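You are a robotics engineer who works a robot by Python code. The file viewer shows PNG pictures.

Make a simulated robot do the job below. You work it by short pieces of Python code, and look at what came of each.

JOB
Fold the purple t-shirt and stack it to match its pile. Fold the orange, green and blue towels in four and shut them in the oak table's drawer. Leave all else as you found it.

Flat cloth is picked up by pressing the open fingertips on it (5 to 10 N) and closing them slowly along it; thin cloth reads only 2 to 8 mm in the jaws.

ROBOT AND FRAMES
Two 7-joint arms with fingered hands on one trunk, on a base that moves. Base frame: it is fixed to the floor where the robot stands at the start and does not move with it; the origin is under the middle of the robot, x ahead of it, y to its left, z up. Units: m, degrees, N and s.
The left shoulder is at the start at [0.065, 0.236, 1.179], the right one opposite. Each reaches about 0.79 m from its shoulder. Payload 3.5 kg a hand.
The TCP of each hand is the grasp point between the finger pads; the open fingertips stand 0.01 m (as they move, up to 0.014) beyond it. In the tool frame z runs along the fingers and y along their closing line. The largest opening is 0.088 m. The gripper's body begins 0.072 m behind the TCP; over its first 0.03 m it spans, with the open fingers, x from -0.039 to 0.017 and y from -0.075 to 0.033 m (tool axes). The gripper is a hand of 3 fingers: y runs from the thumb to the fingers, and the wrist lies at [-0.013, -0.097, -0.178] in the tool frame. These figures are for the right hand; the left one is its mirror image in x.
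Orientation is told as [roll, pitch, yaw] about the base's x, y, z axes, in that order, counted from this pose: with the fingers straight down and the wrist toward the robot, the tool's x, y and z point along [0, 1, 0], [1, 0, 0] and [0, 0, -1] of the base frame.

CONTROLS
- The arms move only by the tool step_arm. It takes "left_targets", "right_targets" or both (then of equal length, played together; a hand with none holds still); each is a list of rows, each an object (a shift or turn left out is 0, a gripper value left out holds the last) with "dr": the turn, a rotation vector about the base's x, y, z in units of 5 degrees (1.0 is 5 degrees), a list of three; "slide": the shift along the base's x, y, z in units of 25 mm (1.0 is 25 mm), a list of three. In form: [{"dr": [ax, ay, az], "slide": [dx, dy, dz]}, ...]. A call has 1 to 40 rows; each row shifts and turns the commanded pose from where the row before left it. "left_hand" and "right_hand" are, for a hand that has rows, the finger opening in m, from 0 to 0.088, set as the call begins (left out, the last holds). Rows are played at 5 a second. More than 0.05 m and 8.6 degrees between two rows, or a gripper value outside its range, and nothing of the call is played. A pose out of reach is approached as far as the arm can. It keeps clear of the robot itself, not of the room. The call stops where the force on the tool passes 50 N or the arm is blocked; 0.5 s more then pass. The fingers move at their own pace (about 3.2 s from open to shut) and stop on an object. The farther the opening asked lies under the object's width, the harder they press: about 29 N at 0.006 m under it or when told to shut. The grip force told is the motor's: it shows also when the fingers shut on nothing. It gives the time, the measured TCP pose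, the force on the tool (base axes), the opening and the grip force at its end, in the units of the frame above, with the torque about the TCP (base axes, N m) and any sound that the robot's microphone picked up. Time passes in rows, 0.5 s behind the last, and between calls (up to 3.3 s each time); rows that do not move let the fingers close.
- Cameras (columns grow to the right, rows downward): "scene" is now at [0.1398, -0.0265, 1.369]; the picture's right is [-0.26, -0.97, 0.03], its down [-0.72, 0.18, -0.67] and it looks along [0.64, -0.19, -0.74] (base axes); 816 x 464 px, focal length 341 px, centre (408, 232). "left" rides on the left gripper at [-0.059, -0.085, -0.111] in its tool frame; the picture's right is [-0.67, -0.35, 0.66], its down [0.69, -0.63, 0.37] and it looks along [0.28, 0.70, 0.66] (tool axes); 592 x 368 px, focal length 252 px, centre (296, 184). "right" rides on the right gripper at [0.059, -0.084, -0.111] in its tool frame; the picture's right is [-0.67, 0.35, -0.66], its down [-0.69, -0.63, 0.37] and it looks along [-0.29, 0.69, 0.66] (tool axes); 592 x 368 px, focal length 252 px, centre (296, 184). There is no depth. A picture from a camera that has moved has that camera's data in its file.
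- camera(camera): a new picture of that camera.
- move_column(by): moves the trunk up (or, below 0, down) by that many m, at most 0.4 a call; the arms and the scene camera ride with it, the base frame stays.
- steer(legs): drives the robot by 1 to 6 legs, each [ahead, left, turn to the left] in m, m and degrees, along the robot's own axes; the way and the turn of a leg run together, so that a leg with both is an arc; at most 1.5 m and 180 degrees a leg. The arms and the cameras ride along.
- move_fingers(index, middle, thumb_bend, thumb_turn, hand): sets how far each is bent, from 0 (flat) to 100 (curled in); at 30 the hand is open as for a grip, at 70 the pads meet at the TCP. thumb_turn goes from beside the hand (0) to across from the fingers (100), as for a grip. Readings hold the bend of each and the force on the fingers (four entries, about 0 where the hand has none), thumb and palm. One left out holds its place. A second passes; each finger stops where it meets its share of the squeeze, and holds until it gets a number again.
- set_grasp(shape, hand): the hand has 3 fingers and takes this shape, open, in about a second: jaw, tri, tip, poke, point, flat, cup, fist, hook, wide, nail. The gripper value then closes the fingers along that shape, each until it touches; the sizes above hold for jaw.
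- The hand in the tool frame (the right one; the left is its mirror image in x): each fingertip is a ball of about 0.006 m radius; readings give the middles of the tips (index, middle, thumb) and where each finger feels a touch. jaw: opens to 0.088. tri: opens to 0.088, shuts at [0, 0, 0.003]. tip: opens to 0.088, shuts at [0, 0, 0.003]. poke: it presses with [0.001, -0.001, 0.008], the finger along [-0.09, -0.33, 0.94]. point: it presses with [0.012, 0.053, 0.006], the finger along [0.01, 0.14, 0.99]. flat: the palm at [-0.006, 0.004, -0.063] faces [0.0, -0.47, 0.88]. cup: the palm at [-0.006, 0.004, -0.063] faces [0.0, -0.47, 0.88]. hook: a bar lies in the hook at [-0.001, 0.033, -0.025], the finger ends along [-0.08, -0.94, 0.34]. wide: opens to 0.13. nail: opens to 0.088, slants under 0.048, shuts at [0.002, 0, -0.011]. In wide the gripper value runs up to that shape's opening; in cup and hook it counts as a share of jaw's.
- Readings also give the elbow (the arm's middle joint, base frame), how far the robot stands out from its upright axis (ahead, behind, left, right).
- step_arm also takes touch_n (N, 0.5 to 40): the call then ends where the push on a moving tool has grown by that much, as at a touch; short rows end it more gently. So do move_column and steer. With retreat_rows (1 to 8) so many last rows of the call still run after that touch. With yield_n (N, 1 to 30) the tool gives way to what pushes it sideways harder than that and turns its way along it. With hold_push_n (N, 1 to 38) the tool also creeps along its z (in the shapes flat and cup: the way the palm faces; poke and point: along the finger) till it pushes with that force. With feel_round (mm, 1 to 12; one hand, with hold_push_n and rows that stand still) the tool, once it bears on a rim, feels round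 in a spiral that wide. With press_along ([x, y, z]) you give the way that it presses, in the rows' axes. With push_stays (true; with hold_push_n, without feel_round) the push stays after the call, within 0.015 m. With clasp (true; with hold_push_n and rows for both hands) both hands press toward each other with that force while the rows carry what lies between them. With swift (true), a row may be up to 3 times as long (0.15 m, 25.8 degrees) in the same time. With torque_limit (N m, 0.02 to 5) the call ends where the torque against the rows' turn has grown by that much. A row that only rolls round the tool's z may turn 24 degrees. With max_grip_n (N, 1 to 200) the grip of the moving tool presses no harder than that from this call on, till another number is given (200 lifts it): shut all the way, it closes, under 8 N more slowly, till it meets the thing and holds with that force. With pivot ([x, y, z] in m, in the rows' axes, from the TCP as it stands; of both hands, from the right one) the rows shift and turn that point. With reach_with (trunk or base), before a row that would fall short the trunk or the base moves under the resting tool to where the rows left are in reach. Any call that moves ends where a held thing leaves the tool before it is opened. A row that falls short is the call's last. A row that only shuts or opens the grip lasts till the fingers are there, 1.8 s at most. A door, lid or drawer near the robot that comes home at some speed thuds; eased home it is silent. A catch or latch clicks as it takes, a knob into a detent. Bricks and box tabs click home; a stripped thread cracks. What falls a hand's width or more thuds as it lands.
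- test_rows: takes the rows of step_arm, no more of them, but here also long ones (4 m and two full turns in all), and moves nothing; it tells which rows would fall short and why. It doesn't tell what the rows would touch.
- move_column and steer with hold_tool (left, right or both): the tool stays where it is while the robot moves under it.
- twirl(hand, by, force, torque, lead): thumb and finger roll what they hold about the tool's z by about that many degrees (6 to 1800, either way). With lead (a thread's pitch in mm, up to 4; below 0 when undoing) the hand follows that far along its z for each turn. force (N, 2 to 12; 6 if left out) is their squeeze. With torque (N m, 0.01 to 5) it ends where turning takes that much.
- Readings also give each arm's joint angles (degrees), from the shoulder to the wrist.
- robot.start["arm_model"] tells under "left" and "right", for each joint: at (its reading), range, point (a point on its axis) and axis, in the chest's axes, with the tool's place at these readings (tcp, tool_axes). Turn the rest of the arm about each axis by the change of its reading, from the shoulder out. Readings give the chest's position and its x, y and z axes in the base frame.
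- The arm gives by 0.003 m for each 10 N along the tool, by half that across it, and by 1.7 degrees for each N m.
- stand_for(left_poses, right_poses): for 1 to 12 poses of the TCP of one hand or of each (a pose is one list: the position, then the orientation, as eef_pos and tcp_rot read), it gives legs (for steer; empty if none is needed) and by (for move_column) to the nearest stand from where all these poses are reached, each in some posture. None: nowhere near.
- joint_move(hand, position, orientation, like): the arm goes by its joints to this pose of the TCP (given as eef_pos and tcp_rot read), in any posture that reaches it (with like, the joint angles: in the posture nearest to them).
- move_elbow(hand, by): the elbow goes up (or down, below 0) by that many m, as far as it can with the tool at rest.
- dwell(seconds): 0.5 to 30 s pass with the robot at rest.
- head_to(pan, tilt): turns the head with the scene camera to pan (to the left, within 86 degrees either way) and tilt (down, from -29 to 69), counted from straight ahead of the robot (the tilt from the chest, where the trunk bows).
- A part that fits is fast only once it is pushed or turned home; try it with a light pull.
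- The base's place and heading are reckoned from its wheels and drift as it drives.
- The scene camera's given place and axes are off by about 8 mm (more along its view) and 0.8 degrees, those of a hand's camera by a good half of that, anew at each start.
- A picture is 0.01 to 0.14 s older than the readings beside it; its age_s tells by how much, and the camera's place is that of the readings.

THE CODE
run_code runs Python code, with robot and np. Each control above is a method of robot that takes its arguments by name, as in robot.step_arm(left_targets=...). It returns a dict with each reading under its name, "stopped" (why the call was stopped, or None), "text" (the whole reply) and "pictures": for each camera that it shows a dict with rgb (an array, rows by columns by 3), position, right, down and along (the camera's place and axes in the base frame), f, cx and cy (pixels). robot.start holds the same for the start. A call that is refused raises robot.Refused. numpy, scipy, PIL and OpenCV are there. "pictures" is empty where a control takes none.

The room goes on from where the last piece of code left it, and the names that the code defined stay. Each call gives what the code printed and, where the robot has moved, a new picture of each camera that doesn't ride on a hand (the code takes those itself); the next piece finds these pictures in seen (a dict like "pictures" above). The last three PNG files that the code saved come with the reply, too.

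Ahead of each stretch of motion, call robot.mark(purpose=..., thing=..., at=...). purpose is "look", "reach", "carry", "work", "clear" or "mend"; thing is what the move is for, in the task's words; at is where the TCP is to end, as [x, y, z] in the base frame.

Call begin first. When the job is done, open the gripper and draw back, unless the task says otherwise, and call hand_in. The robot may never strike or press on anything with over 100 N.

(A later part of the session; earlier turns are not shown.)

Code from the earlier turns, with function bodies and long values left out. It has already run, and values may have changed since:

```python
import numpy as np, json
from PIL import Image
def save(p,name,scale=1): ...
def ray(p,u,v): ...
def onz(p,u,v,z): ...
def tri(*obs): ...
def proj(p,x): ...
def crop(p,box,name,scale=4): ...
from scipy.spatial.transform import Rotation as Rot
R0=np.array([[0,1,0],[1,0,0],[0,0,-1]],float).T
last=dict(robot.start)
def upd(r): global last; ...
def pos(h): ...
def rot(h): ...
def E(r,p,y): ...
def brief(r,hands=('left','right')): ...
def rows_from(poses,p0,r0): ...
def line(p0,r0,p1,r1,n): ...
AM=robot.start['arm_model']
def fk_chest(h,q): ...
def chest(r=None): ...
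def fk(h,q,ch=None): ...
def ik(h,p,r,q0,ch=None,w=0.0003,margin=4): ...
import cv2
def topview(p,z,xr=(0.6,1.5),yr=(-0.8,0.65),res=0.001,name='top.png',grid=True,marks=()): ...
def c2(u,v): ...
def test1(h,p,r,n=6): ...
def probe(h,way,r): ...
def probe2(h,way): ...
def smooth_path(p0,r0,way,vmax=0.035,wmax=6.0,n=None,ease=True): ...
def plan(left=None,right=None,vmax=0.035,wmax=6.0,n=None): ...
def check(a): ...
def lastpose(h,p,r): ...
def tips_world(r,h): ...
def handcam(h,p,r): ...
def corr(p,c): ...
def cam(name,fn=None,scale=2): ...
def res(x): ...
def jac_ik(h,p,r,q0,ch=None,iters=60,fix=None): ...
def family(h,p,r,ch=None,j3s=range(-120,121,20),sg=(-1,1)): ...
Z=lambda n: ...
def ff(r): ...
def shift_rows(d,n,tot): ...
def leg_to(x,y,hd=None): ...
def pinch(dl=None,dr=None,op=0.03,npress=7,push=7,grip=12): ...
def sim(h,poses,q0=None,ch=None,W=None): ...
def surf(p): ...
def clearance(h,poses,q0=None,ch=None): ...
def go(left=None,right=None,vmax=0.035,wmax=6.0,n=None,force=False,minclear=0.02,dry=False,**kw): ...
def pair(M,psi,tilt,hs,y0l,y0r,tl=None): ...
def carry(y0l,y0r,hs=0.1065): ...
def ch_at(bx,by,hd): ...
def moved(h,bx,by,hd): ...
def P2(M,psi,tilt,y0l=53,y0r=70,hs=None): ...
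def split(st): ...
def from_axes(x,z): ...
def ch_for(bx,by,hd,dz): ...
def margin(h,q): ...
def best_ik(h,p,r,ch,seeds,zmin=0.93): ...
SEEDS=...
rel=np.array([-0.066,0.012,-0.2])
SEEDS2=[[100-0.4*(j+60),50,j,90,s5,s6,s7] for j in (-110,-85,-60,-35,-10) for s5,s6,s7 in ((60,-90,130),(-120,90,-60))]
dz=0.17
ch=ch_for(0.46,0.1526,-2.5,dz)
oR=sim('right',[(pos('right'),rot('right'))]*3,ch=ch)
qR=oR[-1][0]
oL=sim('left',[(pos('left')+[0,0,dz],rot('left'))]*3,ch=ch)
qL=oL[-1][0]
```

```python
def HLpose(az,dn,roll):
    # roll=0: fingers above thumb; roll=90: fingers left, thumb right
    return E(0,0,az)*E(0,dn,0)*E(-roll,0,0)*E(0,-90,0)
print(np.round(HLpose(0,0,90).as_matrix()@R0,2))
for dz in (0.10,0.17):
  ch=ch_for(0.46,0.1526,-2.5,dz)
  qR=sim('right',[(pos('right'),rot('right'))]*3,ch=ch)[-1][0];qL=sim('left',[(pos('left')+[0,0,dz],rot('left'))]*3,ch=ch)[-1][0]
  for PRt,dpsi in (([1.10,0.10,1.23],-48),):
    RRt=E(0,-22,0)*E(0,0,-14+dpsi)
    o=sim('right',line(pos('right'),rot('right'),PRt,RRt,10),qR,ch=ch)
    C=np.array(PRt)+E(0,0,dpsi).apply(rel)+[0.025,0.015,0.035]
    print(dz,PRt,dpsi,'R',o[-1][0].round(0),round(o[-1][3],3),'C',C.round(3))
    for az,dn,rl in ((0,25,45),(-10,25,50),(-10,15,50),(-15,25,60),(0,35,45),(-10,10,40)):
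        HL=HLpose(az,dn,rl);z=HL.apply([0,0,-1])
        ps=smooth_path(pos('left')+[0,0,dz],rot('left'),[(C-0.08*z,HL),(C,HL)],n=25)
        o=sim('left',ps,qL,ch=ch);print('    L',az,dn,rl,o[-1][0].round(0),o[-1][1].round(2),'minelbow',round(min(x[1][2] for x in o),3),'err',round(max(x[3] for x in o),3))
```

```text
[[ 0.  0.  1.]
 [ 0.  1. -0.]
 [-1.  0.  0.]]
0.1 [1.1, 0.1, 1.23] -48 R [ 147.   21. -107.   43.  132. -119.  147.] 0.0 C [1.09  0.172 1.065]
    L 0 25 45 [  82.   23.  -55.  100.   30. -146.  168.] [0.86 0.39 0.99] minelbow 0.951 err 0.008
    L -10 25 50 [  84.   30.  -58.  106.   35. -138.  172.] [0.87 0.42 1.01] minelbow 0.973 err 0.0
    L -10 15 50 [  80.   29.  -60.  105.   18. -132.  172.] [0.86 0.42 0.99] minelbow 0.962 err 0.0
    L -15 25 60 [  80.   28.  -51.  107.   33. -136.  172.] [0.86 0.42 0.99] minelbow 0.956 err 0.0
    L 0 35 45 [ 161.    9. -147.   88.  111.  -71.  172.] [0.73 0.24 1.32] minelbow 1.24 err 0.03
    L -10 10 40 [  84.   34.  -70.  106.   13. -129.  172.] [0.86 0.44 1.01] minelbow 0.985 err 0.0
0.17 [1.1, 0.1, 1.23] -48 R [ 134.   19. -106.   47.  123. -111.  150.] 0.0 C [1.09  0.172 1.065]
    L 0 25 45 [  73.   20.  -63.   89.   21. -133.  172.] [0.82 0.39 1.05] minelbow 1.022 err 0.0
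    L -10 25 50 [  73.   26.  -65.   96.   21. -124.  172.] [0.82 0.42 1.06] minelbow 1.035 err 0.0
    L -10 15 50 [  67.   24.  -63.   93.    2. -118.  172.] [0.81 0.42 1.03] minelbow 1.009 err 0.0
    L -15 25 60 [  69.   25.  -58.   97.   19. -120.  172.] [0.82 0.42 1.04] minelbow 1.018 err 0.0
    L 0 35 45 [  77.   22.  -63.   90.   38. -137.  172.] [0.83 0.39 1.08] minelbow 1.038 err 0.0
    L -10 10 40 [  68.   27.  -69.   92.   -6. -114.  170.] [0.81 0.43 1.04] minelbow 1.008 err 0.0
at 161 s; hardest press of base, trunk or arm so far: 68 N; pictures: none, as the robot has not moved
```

```python
import inspect
print([k for k in ['go','sim','HLpose','pinch','cam','tri','check','plan','ch_for','topview','leg_to'] if k in globals()])
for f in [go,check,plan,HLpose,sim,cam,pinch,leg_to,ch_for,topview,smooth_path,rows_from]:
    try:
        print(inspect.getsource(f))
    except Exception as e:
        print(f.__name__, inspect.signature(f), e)
print({k:last[k] for k in last if k not in ('pictures','text')})
ps=cam('scene','s.png')
pl=cam('left','l.png')
pr=cam('right','r.png')
```

```text
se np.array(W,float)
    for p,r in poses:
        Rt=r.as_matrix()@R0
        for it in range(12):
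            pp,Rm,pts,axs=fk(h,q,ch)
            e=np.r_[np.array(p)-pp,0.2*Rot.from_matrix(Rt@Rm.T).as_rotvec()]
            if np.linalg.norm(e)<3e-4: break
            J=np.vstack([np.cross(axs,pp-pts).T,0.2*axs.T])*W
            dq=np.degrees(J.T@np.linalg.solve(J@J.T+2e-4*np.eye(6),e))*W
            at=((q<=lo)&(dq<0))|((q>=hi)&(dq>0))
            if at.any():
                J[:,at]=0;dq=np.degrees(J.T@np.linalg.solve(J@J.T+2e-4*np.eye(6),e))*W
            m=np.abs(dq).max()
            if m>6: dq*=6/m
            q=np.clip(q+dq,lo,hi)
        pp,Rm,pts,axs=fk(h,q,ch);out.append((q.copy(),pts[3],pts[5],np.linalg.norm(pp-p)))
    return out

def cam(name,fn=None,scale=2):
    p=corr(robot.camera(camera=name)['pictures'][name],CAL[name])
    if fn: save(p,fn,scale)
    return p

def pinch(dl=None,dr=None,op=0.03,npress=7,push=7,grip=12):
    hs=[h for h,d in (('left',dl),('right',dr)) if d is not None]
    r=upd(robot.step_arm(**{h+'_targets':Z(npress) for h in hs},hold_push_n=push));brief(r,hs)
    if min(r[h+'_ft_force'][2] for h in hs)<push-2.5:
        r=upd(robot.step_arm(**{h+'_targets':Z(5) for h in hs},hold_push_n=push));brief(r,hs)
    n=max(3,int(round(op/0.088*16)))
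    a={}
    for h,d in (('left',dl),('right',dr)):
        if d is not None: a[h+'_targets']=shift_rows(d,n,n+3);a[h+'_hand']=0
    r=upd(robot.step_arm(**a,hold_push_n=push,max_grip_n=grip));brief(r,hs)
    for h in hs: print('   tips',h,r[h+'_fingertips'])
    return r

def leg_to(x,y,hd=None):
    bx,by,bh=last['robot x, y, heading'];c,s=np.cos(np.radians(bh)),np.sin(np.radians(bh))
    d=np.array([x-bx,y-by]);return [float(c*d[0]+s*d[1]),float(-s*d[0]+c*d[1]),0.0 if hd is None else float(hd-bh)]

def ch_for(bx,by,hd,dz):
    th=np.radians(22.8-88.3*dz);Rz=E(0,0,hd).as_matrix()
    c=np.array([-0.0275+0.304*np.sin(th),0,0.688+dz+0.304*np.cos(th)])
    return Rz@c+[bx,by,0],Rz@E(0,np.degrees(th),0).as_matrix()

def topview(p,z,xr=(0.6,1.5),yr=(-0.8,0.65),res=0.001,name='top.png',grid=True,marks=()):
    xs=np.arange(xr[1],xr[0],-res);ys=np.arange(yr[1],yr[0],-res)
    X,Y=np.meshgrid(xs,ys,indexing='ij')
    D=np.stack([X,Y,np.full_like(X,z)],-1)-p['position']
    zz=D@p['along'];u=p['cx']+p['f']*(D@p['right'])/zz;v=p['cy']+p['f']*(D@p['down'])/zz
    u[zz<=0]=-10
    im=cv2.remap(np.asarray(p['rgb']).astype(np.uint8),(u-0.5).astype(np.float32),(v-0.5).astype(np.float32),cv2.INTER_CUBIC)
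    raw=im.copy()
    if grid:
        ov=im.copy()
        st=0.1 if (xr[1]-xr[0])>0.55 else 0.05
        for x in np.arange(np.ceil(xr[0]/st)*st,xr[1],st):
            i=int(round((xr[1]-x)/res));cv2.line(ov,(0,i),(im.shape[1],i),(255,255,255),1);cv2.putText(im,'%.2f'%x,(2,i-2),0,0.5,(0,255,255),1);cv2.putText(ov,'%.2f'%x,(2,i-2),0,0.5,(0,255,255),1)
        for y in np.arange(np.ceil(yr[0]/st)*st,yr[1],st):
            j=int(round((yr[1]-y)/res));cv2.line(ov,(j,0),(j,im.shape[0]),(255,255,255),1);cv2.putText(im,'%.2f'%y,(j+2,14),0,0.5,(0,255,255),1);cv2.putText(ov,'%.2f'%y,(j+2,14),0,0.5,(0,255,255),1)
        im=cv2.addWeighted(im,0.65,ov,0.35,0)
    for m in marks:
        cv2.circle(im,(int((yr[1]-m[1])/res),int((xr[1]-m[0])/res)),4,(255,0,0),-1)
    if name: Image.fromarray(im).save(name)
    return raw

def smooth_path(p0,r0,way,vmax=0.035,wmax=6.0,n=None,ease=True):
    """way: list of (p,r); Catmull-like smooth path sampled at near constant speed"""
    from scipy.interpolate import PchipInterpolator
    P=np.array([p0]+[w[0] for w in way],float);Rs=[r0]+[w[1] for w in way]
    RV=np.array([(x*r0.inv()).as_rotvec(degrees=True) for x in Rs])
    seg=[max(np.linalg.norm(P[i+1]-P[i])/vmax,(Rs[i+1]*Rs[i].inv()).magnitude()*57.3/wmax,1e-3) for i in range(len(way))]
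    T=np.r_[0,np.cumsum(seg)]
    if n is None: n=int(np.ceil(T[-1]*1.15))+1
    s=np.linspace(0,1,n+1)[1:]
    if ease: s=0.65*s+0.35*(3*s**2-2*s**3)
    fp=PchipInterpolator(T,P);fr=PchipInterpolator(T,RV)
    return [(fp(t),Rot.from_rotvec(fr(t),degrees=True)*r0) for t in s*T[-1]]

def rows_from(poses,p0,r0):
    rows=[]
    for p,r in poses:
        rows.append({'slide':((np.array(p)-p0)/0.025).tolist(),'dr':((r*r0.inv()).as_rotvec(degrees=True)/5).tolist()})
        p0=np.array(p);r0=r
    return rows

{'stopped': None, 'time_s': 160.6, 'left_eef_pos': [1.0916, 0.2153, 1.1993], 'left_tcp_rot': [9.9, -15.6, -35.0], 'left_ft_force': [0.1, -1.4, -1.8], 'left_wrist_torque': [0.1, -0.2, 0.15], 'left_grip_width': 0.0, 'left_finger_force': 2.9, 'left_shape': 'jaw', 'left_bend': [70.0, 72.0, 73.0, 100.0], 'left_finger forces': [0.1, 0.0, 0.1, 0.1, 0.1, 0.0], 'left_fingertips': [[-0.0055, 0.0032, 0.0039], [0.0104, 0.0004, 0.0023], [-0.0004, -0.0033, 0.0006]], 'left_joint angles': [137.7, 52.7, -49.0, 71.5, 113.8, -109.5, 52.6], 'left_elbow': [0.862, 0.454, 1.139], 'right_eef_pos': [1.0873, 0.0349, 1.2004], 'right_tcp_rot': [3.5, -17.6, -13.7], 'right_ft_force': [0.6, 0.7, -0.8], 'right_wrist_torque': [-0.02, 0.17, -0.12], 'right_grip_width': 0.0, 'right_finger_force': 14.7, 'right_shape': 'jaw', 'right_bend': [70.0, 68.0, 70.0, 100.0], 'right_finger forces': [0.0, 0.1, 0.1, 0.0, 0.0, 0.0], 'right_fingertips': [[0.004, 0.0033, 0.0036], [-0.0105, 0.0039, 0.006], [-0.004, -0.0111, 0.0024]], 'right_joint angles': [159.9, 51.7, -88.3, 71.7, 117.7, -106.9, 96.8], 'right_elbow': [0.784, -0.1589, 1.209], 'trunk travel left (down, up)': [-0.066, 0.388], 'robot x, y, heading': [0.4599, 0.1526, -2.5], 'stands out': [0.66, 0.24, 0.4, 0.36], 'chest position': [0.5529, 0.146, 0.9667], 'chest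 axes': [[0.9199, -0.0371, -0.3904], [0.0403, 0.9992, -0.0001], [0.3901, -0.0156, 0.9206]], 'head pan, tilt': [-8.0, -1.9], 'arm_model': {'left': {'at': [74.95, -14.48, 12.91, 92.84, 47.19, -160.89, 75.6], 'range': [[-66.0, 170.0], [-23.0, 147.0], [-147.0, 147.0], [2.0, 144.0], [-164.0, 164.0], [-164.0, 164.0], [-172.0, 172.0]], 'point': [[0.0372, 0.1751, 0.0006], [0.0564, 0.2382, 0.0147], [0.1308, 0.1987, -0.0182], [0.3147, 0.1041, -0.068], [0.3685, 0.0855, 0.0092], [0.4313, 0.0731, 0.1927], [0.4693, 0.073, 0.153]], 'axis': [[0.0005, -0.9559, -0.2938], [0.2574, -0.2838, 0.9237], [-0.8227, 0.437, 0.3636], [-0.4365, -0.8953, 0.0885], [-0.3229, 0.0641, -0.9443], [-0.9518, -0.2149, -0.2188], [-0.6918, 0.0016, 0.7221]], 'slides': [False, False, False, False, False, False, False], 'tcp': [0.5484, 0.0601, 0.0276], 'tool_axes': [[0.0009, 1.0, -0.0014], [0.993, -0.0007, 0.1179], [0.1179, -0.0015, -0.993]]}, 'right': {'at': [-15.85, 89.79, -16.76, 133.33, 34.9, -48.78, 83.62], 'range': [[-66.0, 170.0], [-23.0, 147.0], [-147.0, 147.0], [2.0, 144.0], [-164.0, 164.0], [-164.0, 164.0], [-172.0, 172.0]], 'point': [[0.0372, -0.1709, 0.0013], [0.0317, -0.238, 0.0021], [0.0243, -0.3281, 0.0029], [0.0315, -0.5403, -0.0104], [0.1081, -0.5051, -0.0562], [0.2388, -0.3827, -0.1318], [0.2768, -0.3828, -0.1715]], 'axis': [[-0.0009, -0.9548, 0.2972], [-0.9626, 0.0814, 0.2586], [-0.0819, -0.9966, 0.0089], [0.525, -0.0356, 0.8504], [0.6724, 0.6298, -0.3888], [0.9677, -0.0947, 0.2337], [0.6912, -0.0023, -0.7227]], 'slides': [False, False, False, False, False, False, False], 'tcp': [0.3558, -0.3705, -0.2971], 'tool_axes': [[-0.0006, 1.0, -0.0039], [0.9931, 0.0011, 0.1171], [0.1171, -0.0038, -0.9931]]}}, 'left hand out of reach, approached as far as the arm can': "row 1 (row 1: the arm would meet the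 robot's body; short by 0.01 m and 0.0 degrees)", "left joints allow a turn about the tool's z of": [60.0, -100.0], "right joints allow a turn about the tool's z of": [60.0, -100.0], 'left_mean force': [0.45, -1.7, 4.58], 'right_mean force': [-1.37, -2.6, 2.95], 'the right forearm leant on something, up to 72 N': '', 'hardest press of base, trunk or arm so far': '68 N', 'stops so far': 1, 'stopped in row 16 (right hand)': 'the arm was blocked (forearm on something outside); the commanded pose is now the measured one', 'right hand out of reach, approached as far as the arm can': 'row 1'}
at 161 s; hardest press of base, trunk or arm so far: 68 N; pictures: s.png, l.png, r.png
```

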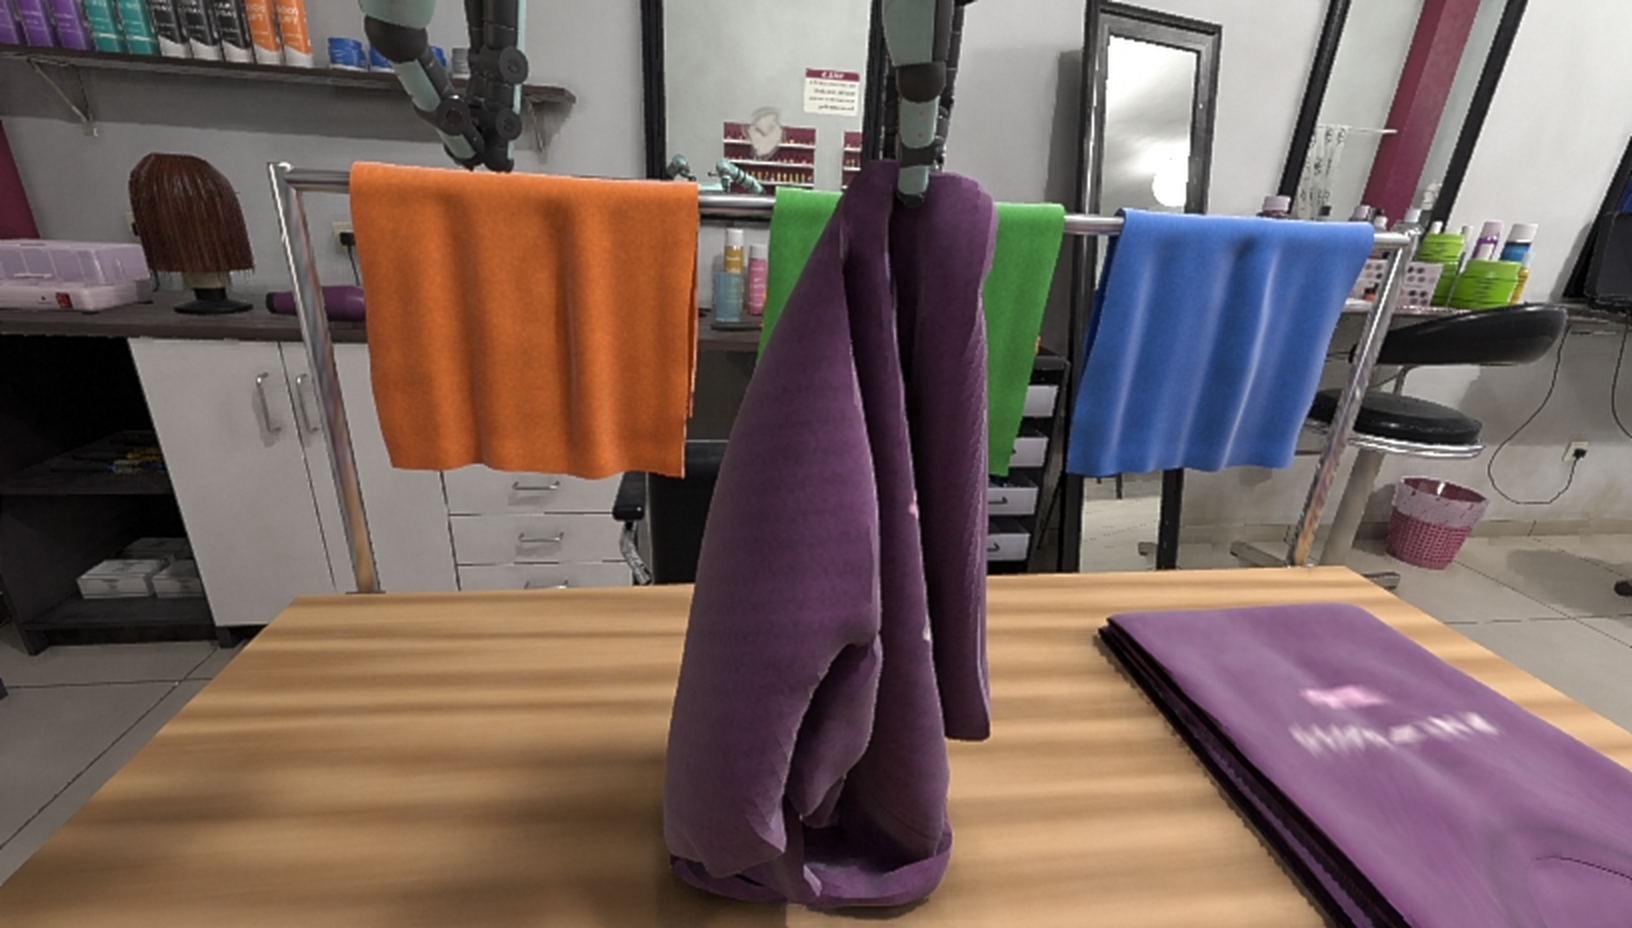

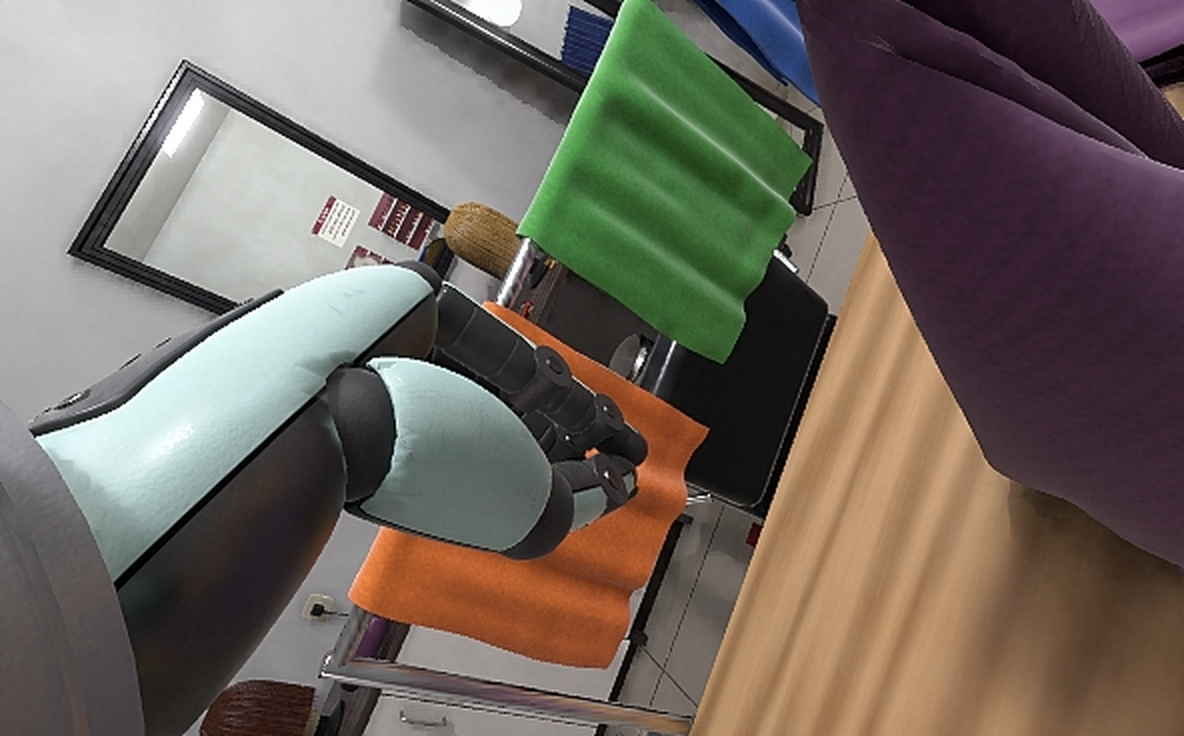

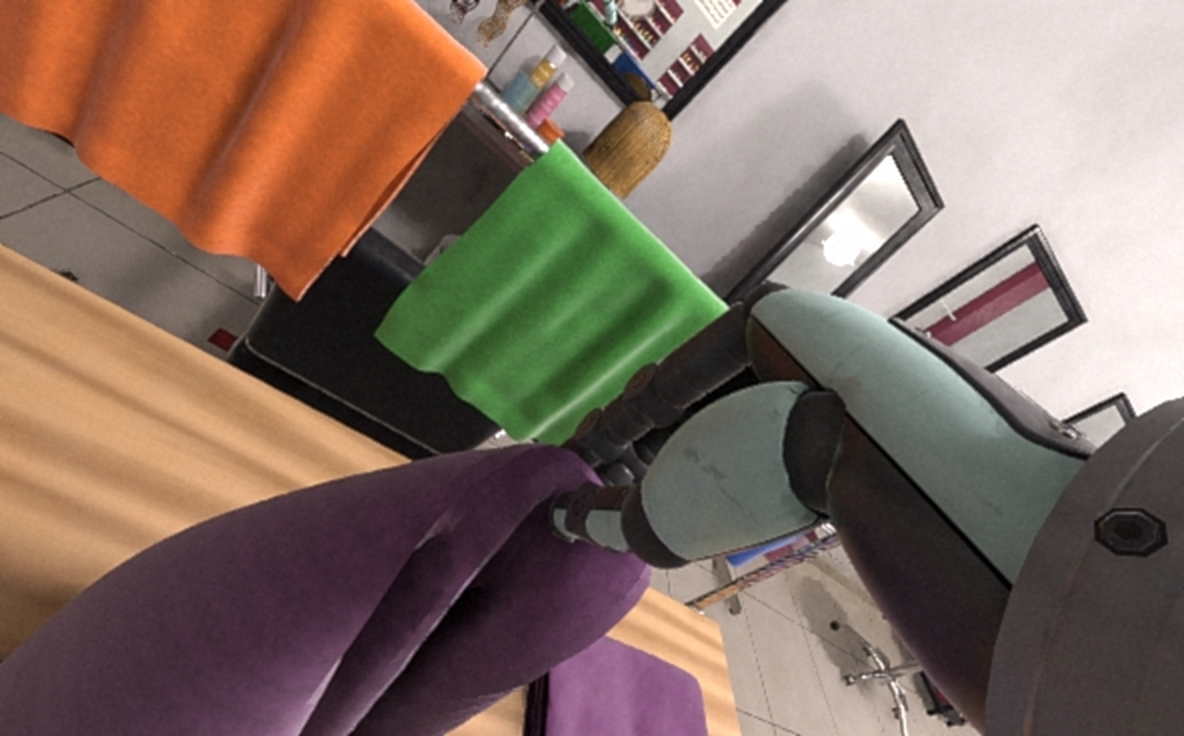

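```python
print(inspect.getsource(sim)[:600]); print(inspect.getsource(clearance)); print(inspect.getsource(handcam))
rel=np.array([-0.066,0.012,-0.2])
def trial(dz,PR,psi,az,dn,roll,tilt=-22):
    ch=ch_for(0.4599,0.1526,-2.5,dz)
    rr=E(0,tilt,0)*E(0,0,psi-13.7)
    oR=sim('right',smooth_path(pos('right'),rot('right'),[(PR,rr)]),ch=ch)
    return oR
for dz in (0,0.1,0.17,0.25):
  for PR in ([1.10,0.10,1.23],[1.05,0.05,1.23],[1.0,0.0,1.23],[1.15,0.1,1.23],[1.0,0.1,1.23]):
    out=[]
    for psi in (-48,-60,-75,-90):
        o=trial(dz,np.array(PR),psi,0,0,0)
        q=o[-1][0];pp,Rm,pts,axs=fk('right',q,ch_for(0.4599,0.1526,-2.5,dz))
        Rt=(E(0,-22,0)*E(0,0,psi-13.7)).as_matrix()@R0
        out.append((psi,round(o[-1][3],3),round(Rot.from_matrix(Rt@Rm.T).magnitude()*57.3),q.round().astype(int).tolist() if psi==-75 else ''))
    print(dz,PR,out)
```

```text
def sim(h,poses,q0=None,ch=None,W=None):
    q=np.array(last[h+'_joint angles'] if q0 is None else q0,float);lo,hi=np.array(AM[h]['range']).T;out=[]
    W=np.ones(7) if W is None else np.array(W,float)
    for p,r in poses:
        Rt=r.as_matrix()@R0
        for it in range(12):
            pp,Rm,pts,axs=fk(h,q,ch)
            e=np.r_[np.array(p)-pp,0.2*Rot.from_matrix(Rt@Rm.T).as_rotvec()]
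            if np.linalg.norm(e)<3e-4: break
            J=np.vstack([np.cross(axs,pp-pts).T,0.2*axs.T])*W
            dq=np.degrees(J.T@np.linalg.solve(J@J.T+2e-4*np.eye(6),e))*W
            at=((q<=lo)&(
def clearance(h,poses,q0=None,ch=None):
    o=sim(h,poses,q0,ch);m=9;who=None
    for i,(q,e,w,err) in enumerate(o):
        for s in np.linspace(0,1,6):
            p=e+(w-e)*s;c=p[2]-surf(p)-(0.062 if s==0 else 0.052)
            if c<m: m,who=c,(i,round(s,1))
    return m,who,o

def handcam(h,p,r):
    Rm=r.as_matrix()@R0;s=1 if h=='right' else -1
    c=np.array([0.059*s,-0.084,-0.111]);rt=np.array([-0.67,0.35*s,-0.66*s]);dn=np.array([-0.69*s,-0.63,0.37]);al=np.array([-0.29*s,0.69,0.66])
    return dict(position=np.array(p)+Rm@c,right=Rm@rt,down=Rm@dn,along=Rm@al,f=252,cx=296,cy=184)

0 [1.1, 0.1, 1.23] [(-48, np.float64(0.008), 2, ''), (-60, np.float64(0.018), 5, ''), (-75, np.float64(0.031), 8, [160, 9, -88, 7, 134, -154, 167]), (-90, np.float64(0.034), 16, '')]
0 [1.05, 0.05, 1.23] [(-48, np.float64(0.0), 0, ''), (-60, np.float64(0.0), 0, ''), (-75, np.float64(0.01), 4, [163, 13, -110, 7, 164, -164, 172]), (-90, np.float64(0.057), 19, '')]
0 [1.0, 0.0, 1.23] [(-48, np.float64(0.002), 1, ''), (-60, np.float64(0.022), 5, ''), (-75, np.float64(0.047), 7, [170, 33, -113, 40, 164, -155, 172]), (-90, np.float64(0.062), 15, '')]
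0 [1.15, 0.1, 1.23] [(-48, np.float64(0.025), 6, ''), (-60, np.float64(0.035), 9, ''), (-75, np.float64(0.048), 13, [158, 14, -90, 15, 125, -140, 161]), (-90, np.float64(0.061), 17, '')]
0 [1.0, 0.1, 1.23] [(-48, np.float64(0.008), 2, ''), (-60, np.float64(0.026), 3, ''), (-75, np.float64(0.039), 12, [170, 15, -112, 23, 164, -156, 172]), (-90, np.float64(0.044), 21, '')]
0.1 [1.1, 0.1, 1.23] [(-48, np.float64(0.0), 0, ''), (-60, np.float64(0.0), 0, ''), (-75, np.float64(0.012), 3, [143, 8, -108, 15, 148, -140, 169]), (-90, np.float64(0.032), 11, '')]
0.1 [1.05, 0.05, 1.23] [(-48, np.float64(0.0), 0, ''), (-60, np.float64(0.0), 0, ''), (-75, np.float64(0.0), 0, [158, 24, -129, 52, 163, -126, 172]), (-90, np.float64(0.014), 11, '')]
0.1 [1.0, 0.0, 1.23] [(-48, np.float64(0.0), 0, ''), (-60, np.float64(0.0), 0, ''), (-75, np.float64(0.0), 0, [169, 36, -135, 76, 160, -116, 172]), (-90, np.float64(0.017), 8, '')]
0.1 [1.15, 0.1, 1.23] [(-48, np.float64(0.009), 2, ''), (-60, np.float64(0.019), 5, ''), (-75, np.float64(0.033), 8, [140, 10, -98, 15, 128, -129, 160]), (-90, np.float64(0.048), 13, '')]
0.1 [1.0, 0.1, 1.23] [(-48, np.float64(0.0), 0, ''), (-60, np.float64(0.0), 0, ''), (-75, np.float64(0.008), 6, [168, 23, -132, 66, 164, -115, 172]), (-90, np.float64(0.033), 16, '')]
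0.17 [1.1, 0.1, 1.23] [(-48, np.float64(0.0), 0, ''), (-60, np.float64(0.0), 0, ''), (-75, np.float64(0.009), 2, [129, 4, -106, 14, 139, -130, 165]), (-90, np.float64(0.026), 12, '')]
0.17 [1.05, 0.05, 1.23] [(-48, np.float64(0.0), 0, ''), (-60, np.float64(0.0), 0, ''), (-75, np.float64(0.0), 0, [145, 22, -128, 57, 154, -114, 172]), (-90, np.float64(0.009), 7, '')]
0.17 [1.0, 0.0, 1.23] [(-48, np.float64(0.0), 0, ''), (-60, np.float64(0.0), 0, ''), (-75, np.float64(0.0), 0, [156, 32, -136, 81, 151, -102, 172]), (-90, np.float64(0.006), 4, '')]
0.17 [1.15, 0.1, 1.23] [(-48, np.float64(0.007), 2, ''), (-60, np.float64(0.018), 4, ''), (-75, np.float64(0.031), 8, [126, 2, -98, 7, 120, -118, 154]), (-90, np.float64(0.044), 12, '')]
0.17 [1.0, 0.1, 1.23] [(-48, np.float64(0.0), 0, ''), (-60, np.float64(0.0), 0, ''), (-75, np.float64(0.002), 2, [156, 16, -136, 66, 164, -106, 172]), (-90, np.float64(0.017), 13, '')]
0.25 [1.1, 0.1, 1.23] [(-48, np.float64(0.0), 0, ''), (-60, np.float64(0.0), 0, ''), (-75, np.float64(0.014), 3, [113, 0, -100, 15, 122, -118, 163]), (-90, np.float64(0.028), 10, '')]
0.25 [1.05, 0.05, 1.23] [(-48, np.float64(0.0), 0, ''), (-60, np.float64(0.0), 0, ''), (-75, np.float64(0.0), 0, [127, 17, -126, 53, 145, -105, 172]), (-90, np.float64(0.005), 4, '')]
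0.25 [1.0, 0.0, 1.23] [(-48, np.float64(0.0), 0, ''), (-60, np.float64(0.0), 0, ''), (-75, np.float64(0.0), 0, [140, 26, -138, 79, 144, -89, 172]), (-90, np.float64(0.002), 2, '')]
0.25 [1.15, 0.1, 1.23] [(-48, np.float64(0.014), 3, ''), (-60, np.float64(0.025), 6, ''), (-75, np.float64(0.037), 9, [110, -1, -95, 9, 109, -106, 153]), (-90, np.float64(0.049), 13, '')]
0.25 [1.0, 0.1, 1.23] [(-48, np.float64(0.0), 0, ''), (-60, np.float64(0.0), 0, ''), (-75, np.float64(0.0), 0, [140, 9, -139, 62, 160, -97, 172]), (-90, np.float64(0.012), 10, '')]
at 161 s; hardest press of base, trunk or arm so far: 68 N; pictures: none, as the robot has not moved
```

```python
def geom(PR,psi):
    Rz=E(0,0,psi);K=np.array(PR)+Rz.apply(rel);e=-Rz.apply(rel);e/=np.linalg.norm(e)
    t=Rz.apply([np.cos(np.radians(88)),np.sin(np.radians(88)),0]);t-=e*(t@e);t/=np.linalg.norm(t)
    n=np.cross(e,t)
    return K,e,t,n,K+0.035*e+0.03*t
res=[]
for dz in (0.1,0.17,0.25):
  ch=ch_for(0.4599,0.1526,-2.5,dz)
  for PR,psi in (([1.05,0.05,1.23],-75),([1.05,0.10,1.23],-70),([1.10,0.10,1.23],-62),([1.05,0.10,1.30],-70)):
    K,e,t,n,C=geom(PR,psi)
    best=[]
    for az in (-30,-20,-10,0,10):
      for dn in (0,15,30,45):
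        for roll in (40,55,70):
            r=HLpose(az,dn,roll);Rm=r.as_matrix()@R0
            mis=np.degrees(np.arccos(Rm[:,1]@n))
            if mis>50: continue
            ps=smooth_path(pos('left')+[0,0,0.6*dz],rot('left'),[(C-0.08*Rm[:,2],r),(C,r)],0.06,12)
            m,who,o=clearance('left',ps,ch=ch)
            q=o[-1][0];pp,Rq,_,_=fk('left',q,ch)
            if max(x[3] for x in o[-4:])<0.003 and m>0.02 and Rot.from_matrix(Rm@Rq.T).magnitude()<0.03: best.append((round(mis),az,dn,roll,q.round().astype(int).tolist(),round(m,2)))
    best.sort();print(dz,PR,psi,C.round(3),n.round(2));[print('    ',b) for b in best[:3]]
```

```text
0.1 [1.05, 0.05, 1.23] -75 [1.075 0.112 1.064] [-0.21  0.92  0.31]
     (3, 10, 0, 70, [67, -23, -19, 66, -61, -112, 172], np.float64(0.03))
     (8, 10, 15, 70, [75, -16, -26, 70, -25, -134, 172], np.float64(0.06))
     (17, 0, 15, 70, [74, -6, -37, 82, -9, -135, 172], np.float64(0.05))
0.1 [1.05, 0.1, 1.23] -70 [1.069 0.164 1.064] [-0.29  0.9   0.31]
     (13, 10, 15, 70, [71, -6, -32, 84, -14, -141, 172], np.float64(0.04))
     (18, 10, 0, 55, [70, 6, -48, 85, -20, -136, 172], np.float64(0.03))
     (22, 0, 15, 70, [70, 3, -38, 95, -1, -140, 172], np.float64(0.04))
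0.1 [1.1, 0.1, 1.23] -62 [1.11  0.166 1.064] [-0.42  0.85  0.31]
     (15, 10, 0, 70, [68, -9, -25, 72, -46, -114, 172], np.float64(0.02))
     (20, 10, 15, 70, [75, -4, -29, 75, -15, -133, 172], np.float64(0.06))
     (22, 10, 0, 55, [73, 5, -45, 75, -24, -127, 172], np.float64(0.04))
0.1 [1.05, 0.1, 1.3] -70 [1.069 0.164 1.134] [-0.29  0.9   0.31]
     (8, 10, 0, 70, [76, -2, -34, 84, -23, -134, 172], np.float64(0.06))
     (13, 10, 15, 70, [81, -3, -30, 84, -3, -149, 172], np.float64(0.09))
     (17, 0, 0, 70, [75, 6, -39, 94, -13, -132, 172], np.float64(0.06))
0.17 [1.05, 0.05, 1.23] -75 [1.075 0.112 1.064] [-0.21  0.92  0.31]
     (13, 10, 30, 70, [70, -20, -18, 56, -20, -129, 172], np.float64(0.15))
     (17, 0, 15, 70, [60, -12, -34, 70, -27, -117, 172], np.float64(0.09))
     (17, 10, 0, 55, [56, -23, -17, 53, -76, -100, 172], np.float64(0.08))
0.17 [1.05, 0.1, 1.23] -70 [1.069 0.164 1.064] [-0.29  0.9   0.31]
     (13, 10, 15, 70, [57, -12, -28, 72, -33, -121, 172], np.float64(0.09))
     (17, 0, 0, 70, [47, -10, -29, 78, -56, -98, 172], np.float64(0.05))
     (17, 10, 30, 70, [64, -10, -28, 73, -7, -138, 172], np.float64(0.12))
0.17 [1.1, 0.1, 1.23] -62 [1.11  0.166 1.064] [-0.42  0.85  0.31]
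     (20, 10, 15, 70, [63, -14, -20, 60, -39, -112, 172], np.float64(0.1))
     (22, 10, 0, 55, [57, -15, -18, 55, -71, -97, 172], np.float64(0.08))
     (25, 0, 0, 70, [51, -17, -14, 67, -72, -84, 172], np.float64(0.06))
0.17 [1.05, 0.1, 1.3] -70 [1.069 0.164 1.134] [-0.29  0.9   0.31]
     (8, 10, 0, 70, [59, -13, -25, 72, -50, -113, 172], np.float64(0.09))
     (13, 10, 15, 70, [67, -8, -30, 76, -17, -133, 172], np.float64(0.13))
     (17, 0, 0, 70, [59, -1, -36, 84, -33, -114, 172], np.float64(0.09))
0.25 [1.05, 0.05, 1.23] -75 [1.075 0.112 1.064] [-0.21  0.92  0.31]
     (17, 10, 45, 70, [76, -23, -5, 26, -19, -114, 172], np.float64(0.26))
     (22, 0, 30, 70, [58, -16, -30, 50, -20, -109, 172], np.float64(0.2))
     (23, 10, 30, 55, [64, -17, -34, 37, -19, -113, 172], np.float64(0.22))
0.25 [1.05, 0.1, 1.23] -70 [1.069 0.164 1.064] [-0.29  0.9   0.31]
     (17, 10, 30, 70, [54, -17, -20, 53, -29, -114, 172], np.float64(0.19))
     (22, 0, 15, 70, [43, -13, -26, 63, -47, -96, 172], np.float64(0.14))
     (22, 10, 15, 55, [48, -14, -28, 51, -49, -104, 172], np.float64(0.16))
0.25 [1.1, 0.1, 1.23] -62 [1.11  0.166 1.064] [-0.42  0.85  0.31]
     (25, 10, 30, 70, [66, -22, 4, 32, -52, -98, 172], np.float64(0.21))
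     (30, 0, 15, 70, [50, -21, -5, 48, -69, -81, 172], np.float64(0.16))
     (30, 10, 45, 70, [75, -12, -24, 28, 1, -113, 172], np.float64(0.26))
0.25 [1.05, 0.1, 1.3] -70 [1.069 0.164 1.134] [-0.29  0.9   0.31]
     (13, 10, 15, 70, [53, -19, -16, 58, -48, -107, 172], np.float64(0.18))
     (17, 0, 0, 70, [40, -23, -10, 66, -81, -78, 172], np.float64(0.14))
     (17, 10, 30, 70, [61, -12, -25, 60, -12, -127, 172], np.float64(0.22))
at 161 s; hardest press of base, trunk or arm so far: 68 N; pictures: none, as the robot has not moved
```

```python
robot.mark(purpose='mend',thing='purple t-shirt',at=[1.05,0.10,1.25])
r=upd(robot.move_column(by=0.17,hold_tool='right'));brief(r)
PR=np.array([1.05,0.09,1.25]);psi=-70
rr=E(0,-22,0)*E(0,0,psi-13.7)
K,e,t,n,C=geom(PR,psi);print(K,C,n,t)
for (az,dn,roll) in ((0,15,70),(-10,20,65),(-10,30,60),(-20,25,60)):
    rl=HLpose(az,dn,roll);z=(rl.as_matrix()@R0)[:,2]
    print((az,dn,roll),'mis',np.degrees(np.arccos((rl.as_matrix()@R0)[:,1]@n)).round())
    go(left=[(np.array([1.04,0.30,1.2]),HLpose(az-15,dn+15,roll*0.6)),(C-0.08*z,rl),(C,rl)],right=[(PR,rr),(PR,rr)],dry=True)
```

```text
t=163.7 stopped=None base=[0.4599, 0.1526, -2.5] chest=[0.4755, 0.1489, 1.1573]
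  left p=[1.0935, 0.2149, 1.368] r=[9.8, -15.5, -35.0] F=[0.7, -1.1, 0.1] w=0.0 gf=2.8 q=[117.2, 40.2, -42.8, 54.5, 101.9, -100.5, 36.5] elb=[0.806, 0.419, 1.318]
  right p=[1.0882, 0.0342, 1.1987] r=[3.4, -17.5, -13.7] F=[-0.2, 1.2, 0.2] w=0.0 gf=15.0 q=[127.2, 49.8, -96.9, 87.8, 93.4, -81.2, 106.7] elb=[0.756, -0.178, 1.346]
[1.03870298 0.15612395 1.05      ] [1.06921305 0.15400086 1.08449099] [-0.29328575  0.90264072  0.31499714] [0.95452373 0.2949306  0.04359353]
(0, 15, 70) mis 22.0
clear left 0.092 (22, np.float64(0.0)) end q [  60.   -1.  -39.   84.  -14. -126.  172.] elbow [0.768 0.305 0.978] maxerr 0.0002
clear right 0.484 (0, np.float64(0.0)) end q [ 143.   18. -119.   48.  152. -123.  172.] elbow [7.430e-01 1.000e-03 1.373e+00] maxerr 0.0001
rows 26 ok True
(-10, 20, 65) mis 35.0
clear left 0.112 (20, np.float64(0.0)) end q [  64.   13.  -49.   95.    8. -128.  172.] elbow [0.799 0.367 1.004] maxerr 0.0002
clear right 0.484 (0, np.float64(0.0)) end q [ 143.   18. -119.   48.  152. -123.  172.] elbow [7.430e-01 1.000e-03 1.373e+00] maxerr 0.0002
rows 24 ok True
(-10, 30, 60) mis 41.0
clear left 0.143 (18, np.float64(0.0)) end q [  70.   17.  -52.   97.   28. -136.  172.] elbow [0.817 0.378 1.037] maxerr 0.0002
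clear right 0.485 (0, np.float64(0.0)) end q [ 143.   17. -120.   47.  152. -123.  172.] elbow [0.743 0.002 1.373] maxerr 0.0001
rows 22 ok True
(-20, 25, 60) mis 48.0
clear left 0.119 (17, np.float64(0.0)) end q [  63.   21.  -49.  103.   12. -116.  158.] elbow [0.803 0.408 1.011] maxerr 0.0002
clear right 0.485 (0, np.float64(0.0)) end q [ 143.   17. -120.   47.  152. -123.  172.] elbow [0.743 0.002 1.373] maxerr 0.0002
rows 21 ok True
at 164 s; hardest press of base, trunk or arm so far: 68 N; pictures: scene
```

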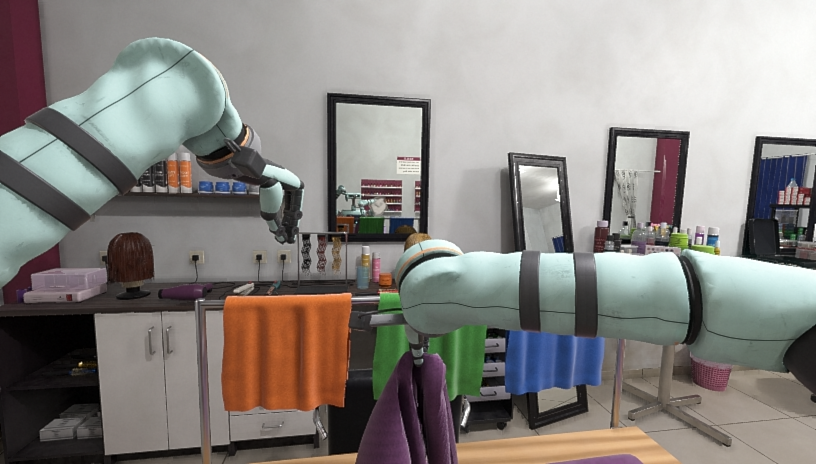

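```python
rl=HLpose(-5,18,68);z=(rl.as_matrix()@R0)[:,2]
pre=C-0.11*z
robot.mark(purpose='mend',thing='purple t-shirt',at=pre.tolist())
upd(robot.head_to(pan=-3,tilt=26))
r=go(left=[(np.array([1.02,0.29,1.22]),HLpose(-20,35,40)),(pre,rl)],right=[(PR,rr)],n=22,left_hand=0.065)
r=upd(robot.dwell(seconds=0.8))
ps=cam('scene','s.png');pl=cam('left','l.png');pr=cam('right','r.png')
```

```text
t=171.4 stopped=None base=[0.4599, 0.1526, -2.5] chest=[0.4733, 0.1493, 1.16]
  left p=[0.9652, 0.1639, 1.119] r=[-70.3, -20.9, 77.6] F=[-1.6, 1.4, 1.8] w=0.0636 gf=0.0 q=[52.1, -0.4, -43.9, 112.5, -6.0, -143.4, 162.5] elb=[0.742, 0.318, 0.951]
  right p=[1.0486, 0.0898, 1.2508] r=[21.8, -2.3, -84.1] F=[0.5, 0.4, -0.2] w=0.0 gf=14.6 q=[141.8, 18.0, -116.3, 47.8, 150.8, -125.1, 174.1] elb=[0.741, -0.004, 1.374]
at 172 s; hardest press of base, trunk or arm so far: 68 N; pictures: scene, s.png, l.png, r.png
```

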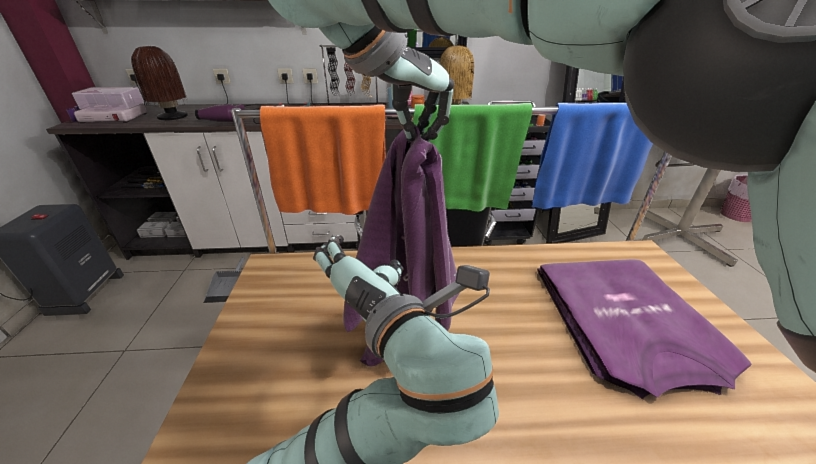

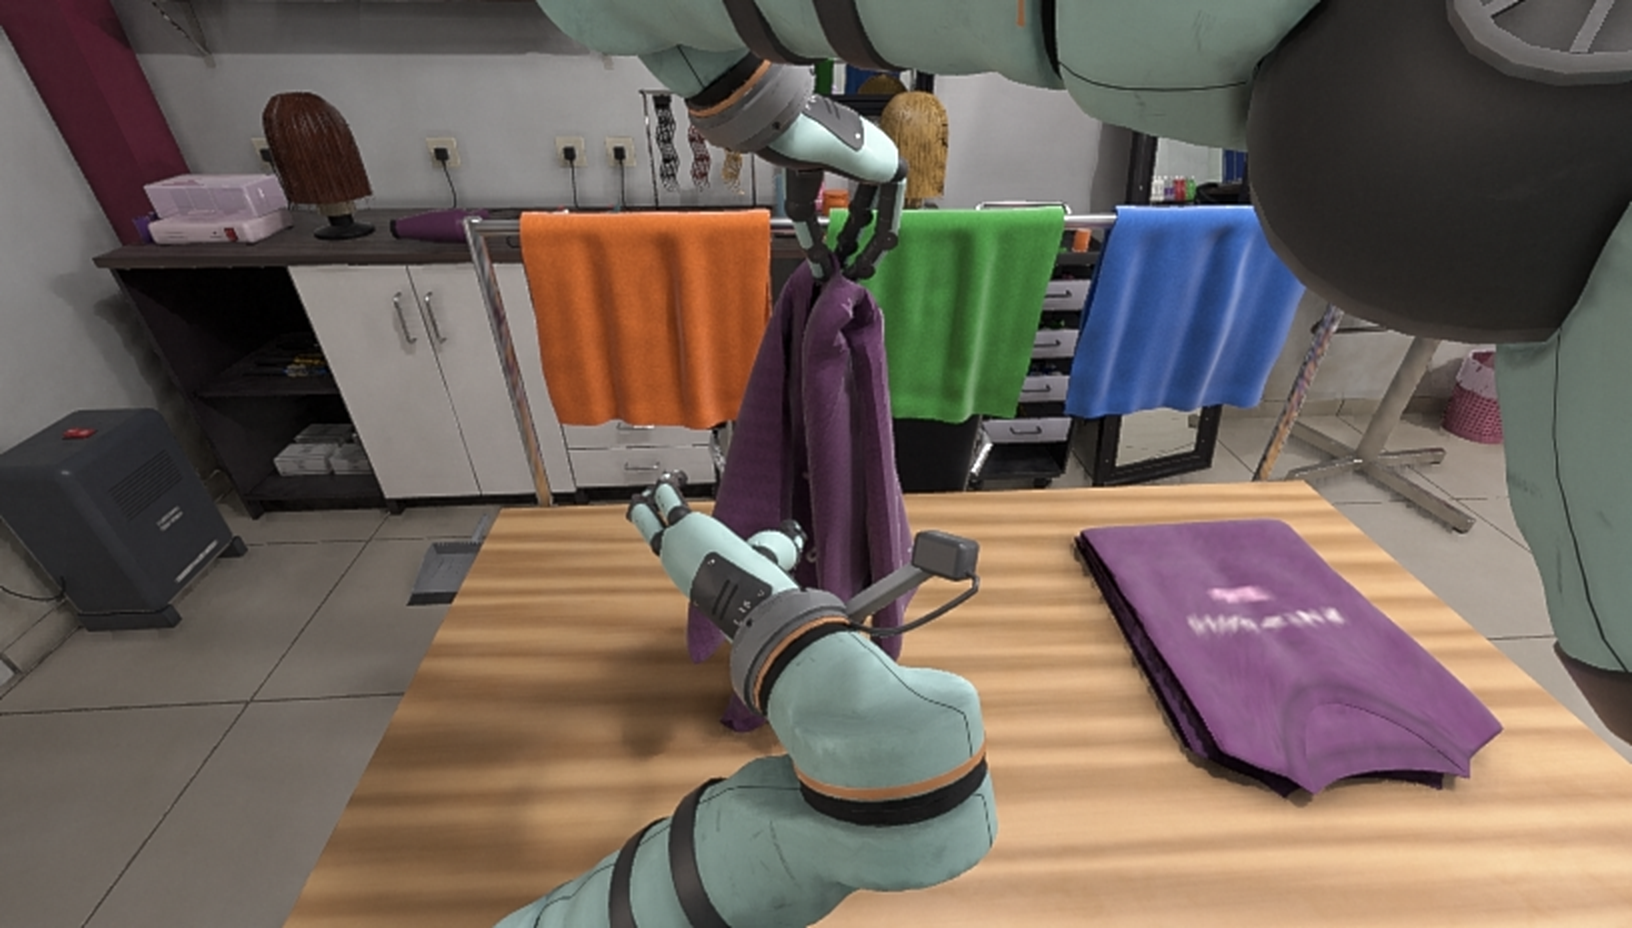

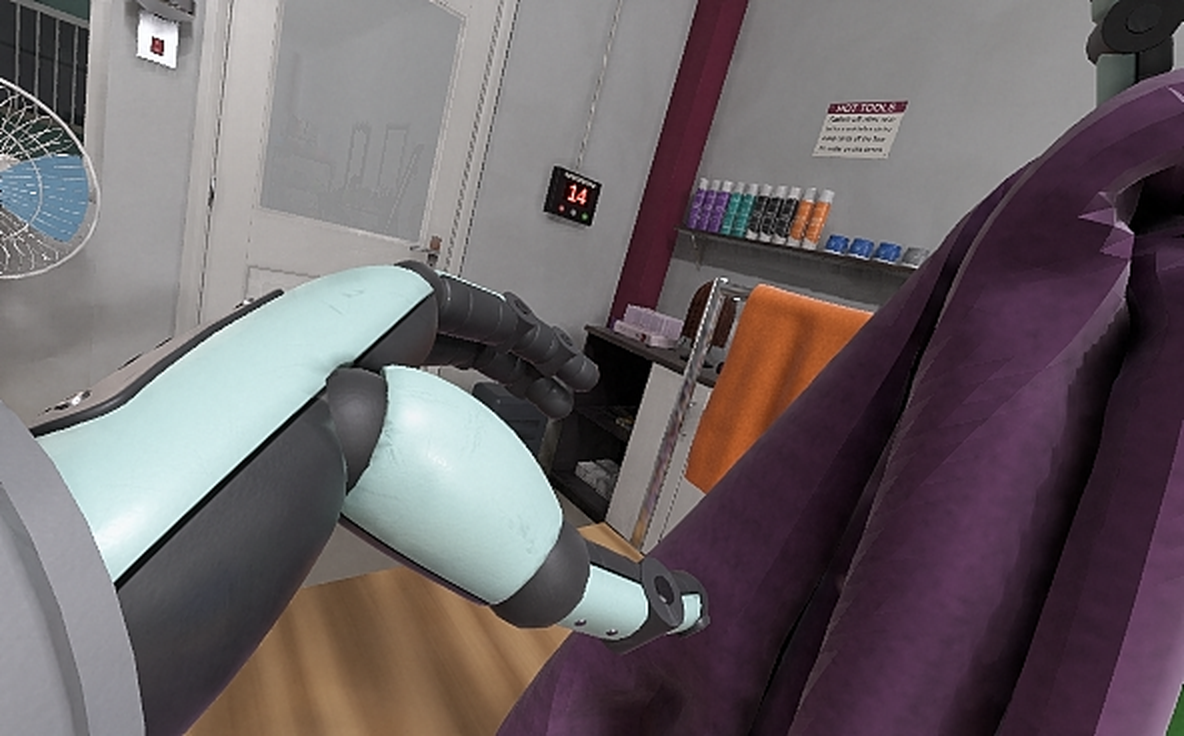

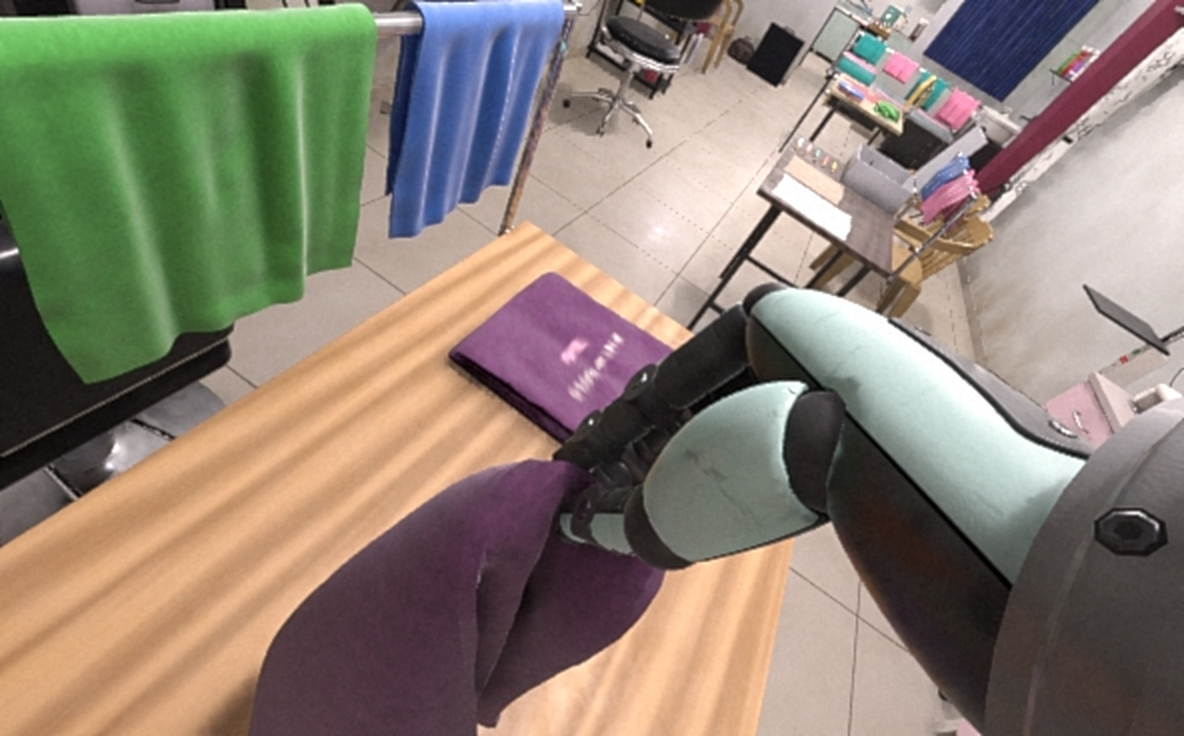

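```python
def annot(p,pts,name,box=None,scale=3,gamma=0.7):
    im=np.asarray(p['rgb']).astype(np.float32)/255
    im=(255*im**gamma).astype(np.uint8)
    if box is None: box=(0,0,im.shape[1],im.shape[0])
    im=cv2.resize(im[box[1]:box[3],box[0]:box[2]],None,fx=scale,fy=scale,interpolation=cv2.INTER_CUBIC)
    for i,x in enumerate(pts):
        u,v=proj(p,np.array(x))[:2]
        c=(int((u-box[0])*scale),int((v-box[1])*scale));cv2.circle(im,c,4,(255,255,0),-1);cv2.putText(im,str(i),(c[0]+5,c[1]),0,0.5,(255,255,0),1)
    Image.fromarray(im).save(name)
pts=[pos('right')+(K-pos('right'))*s for s in (0,0.25,0.5,0.75,1.0)]
annot(ps,pts,'a.png',(310,110,510,380),4)
annot(pl,pts,'b.png',(200,0,592,368),3)
annot(pr,pts,'c.png',(100,200,360,368),4)
```

```text
at 172 s; hardest press of base, trunk or arm so far: 68 N; pictures: a.png, b.png, c.png
```

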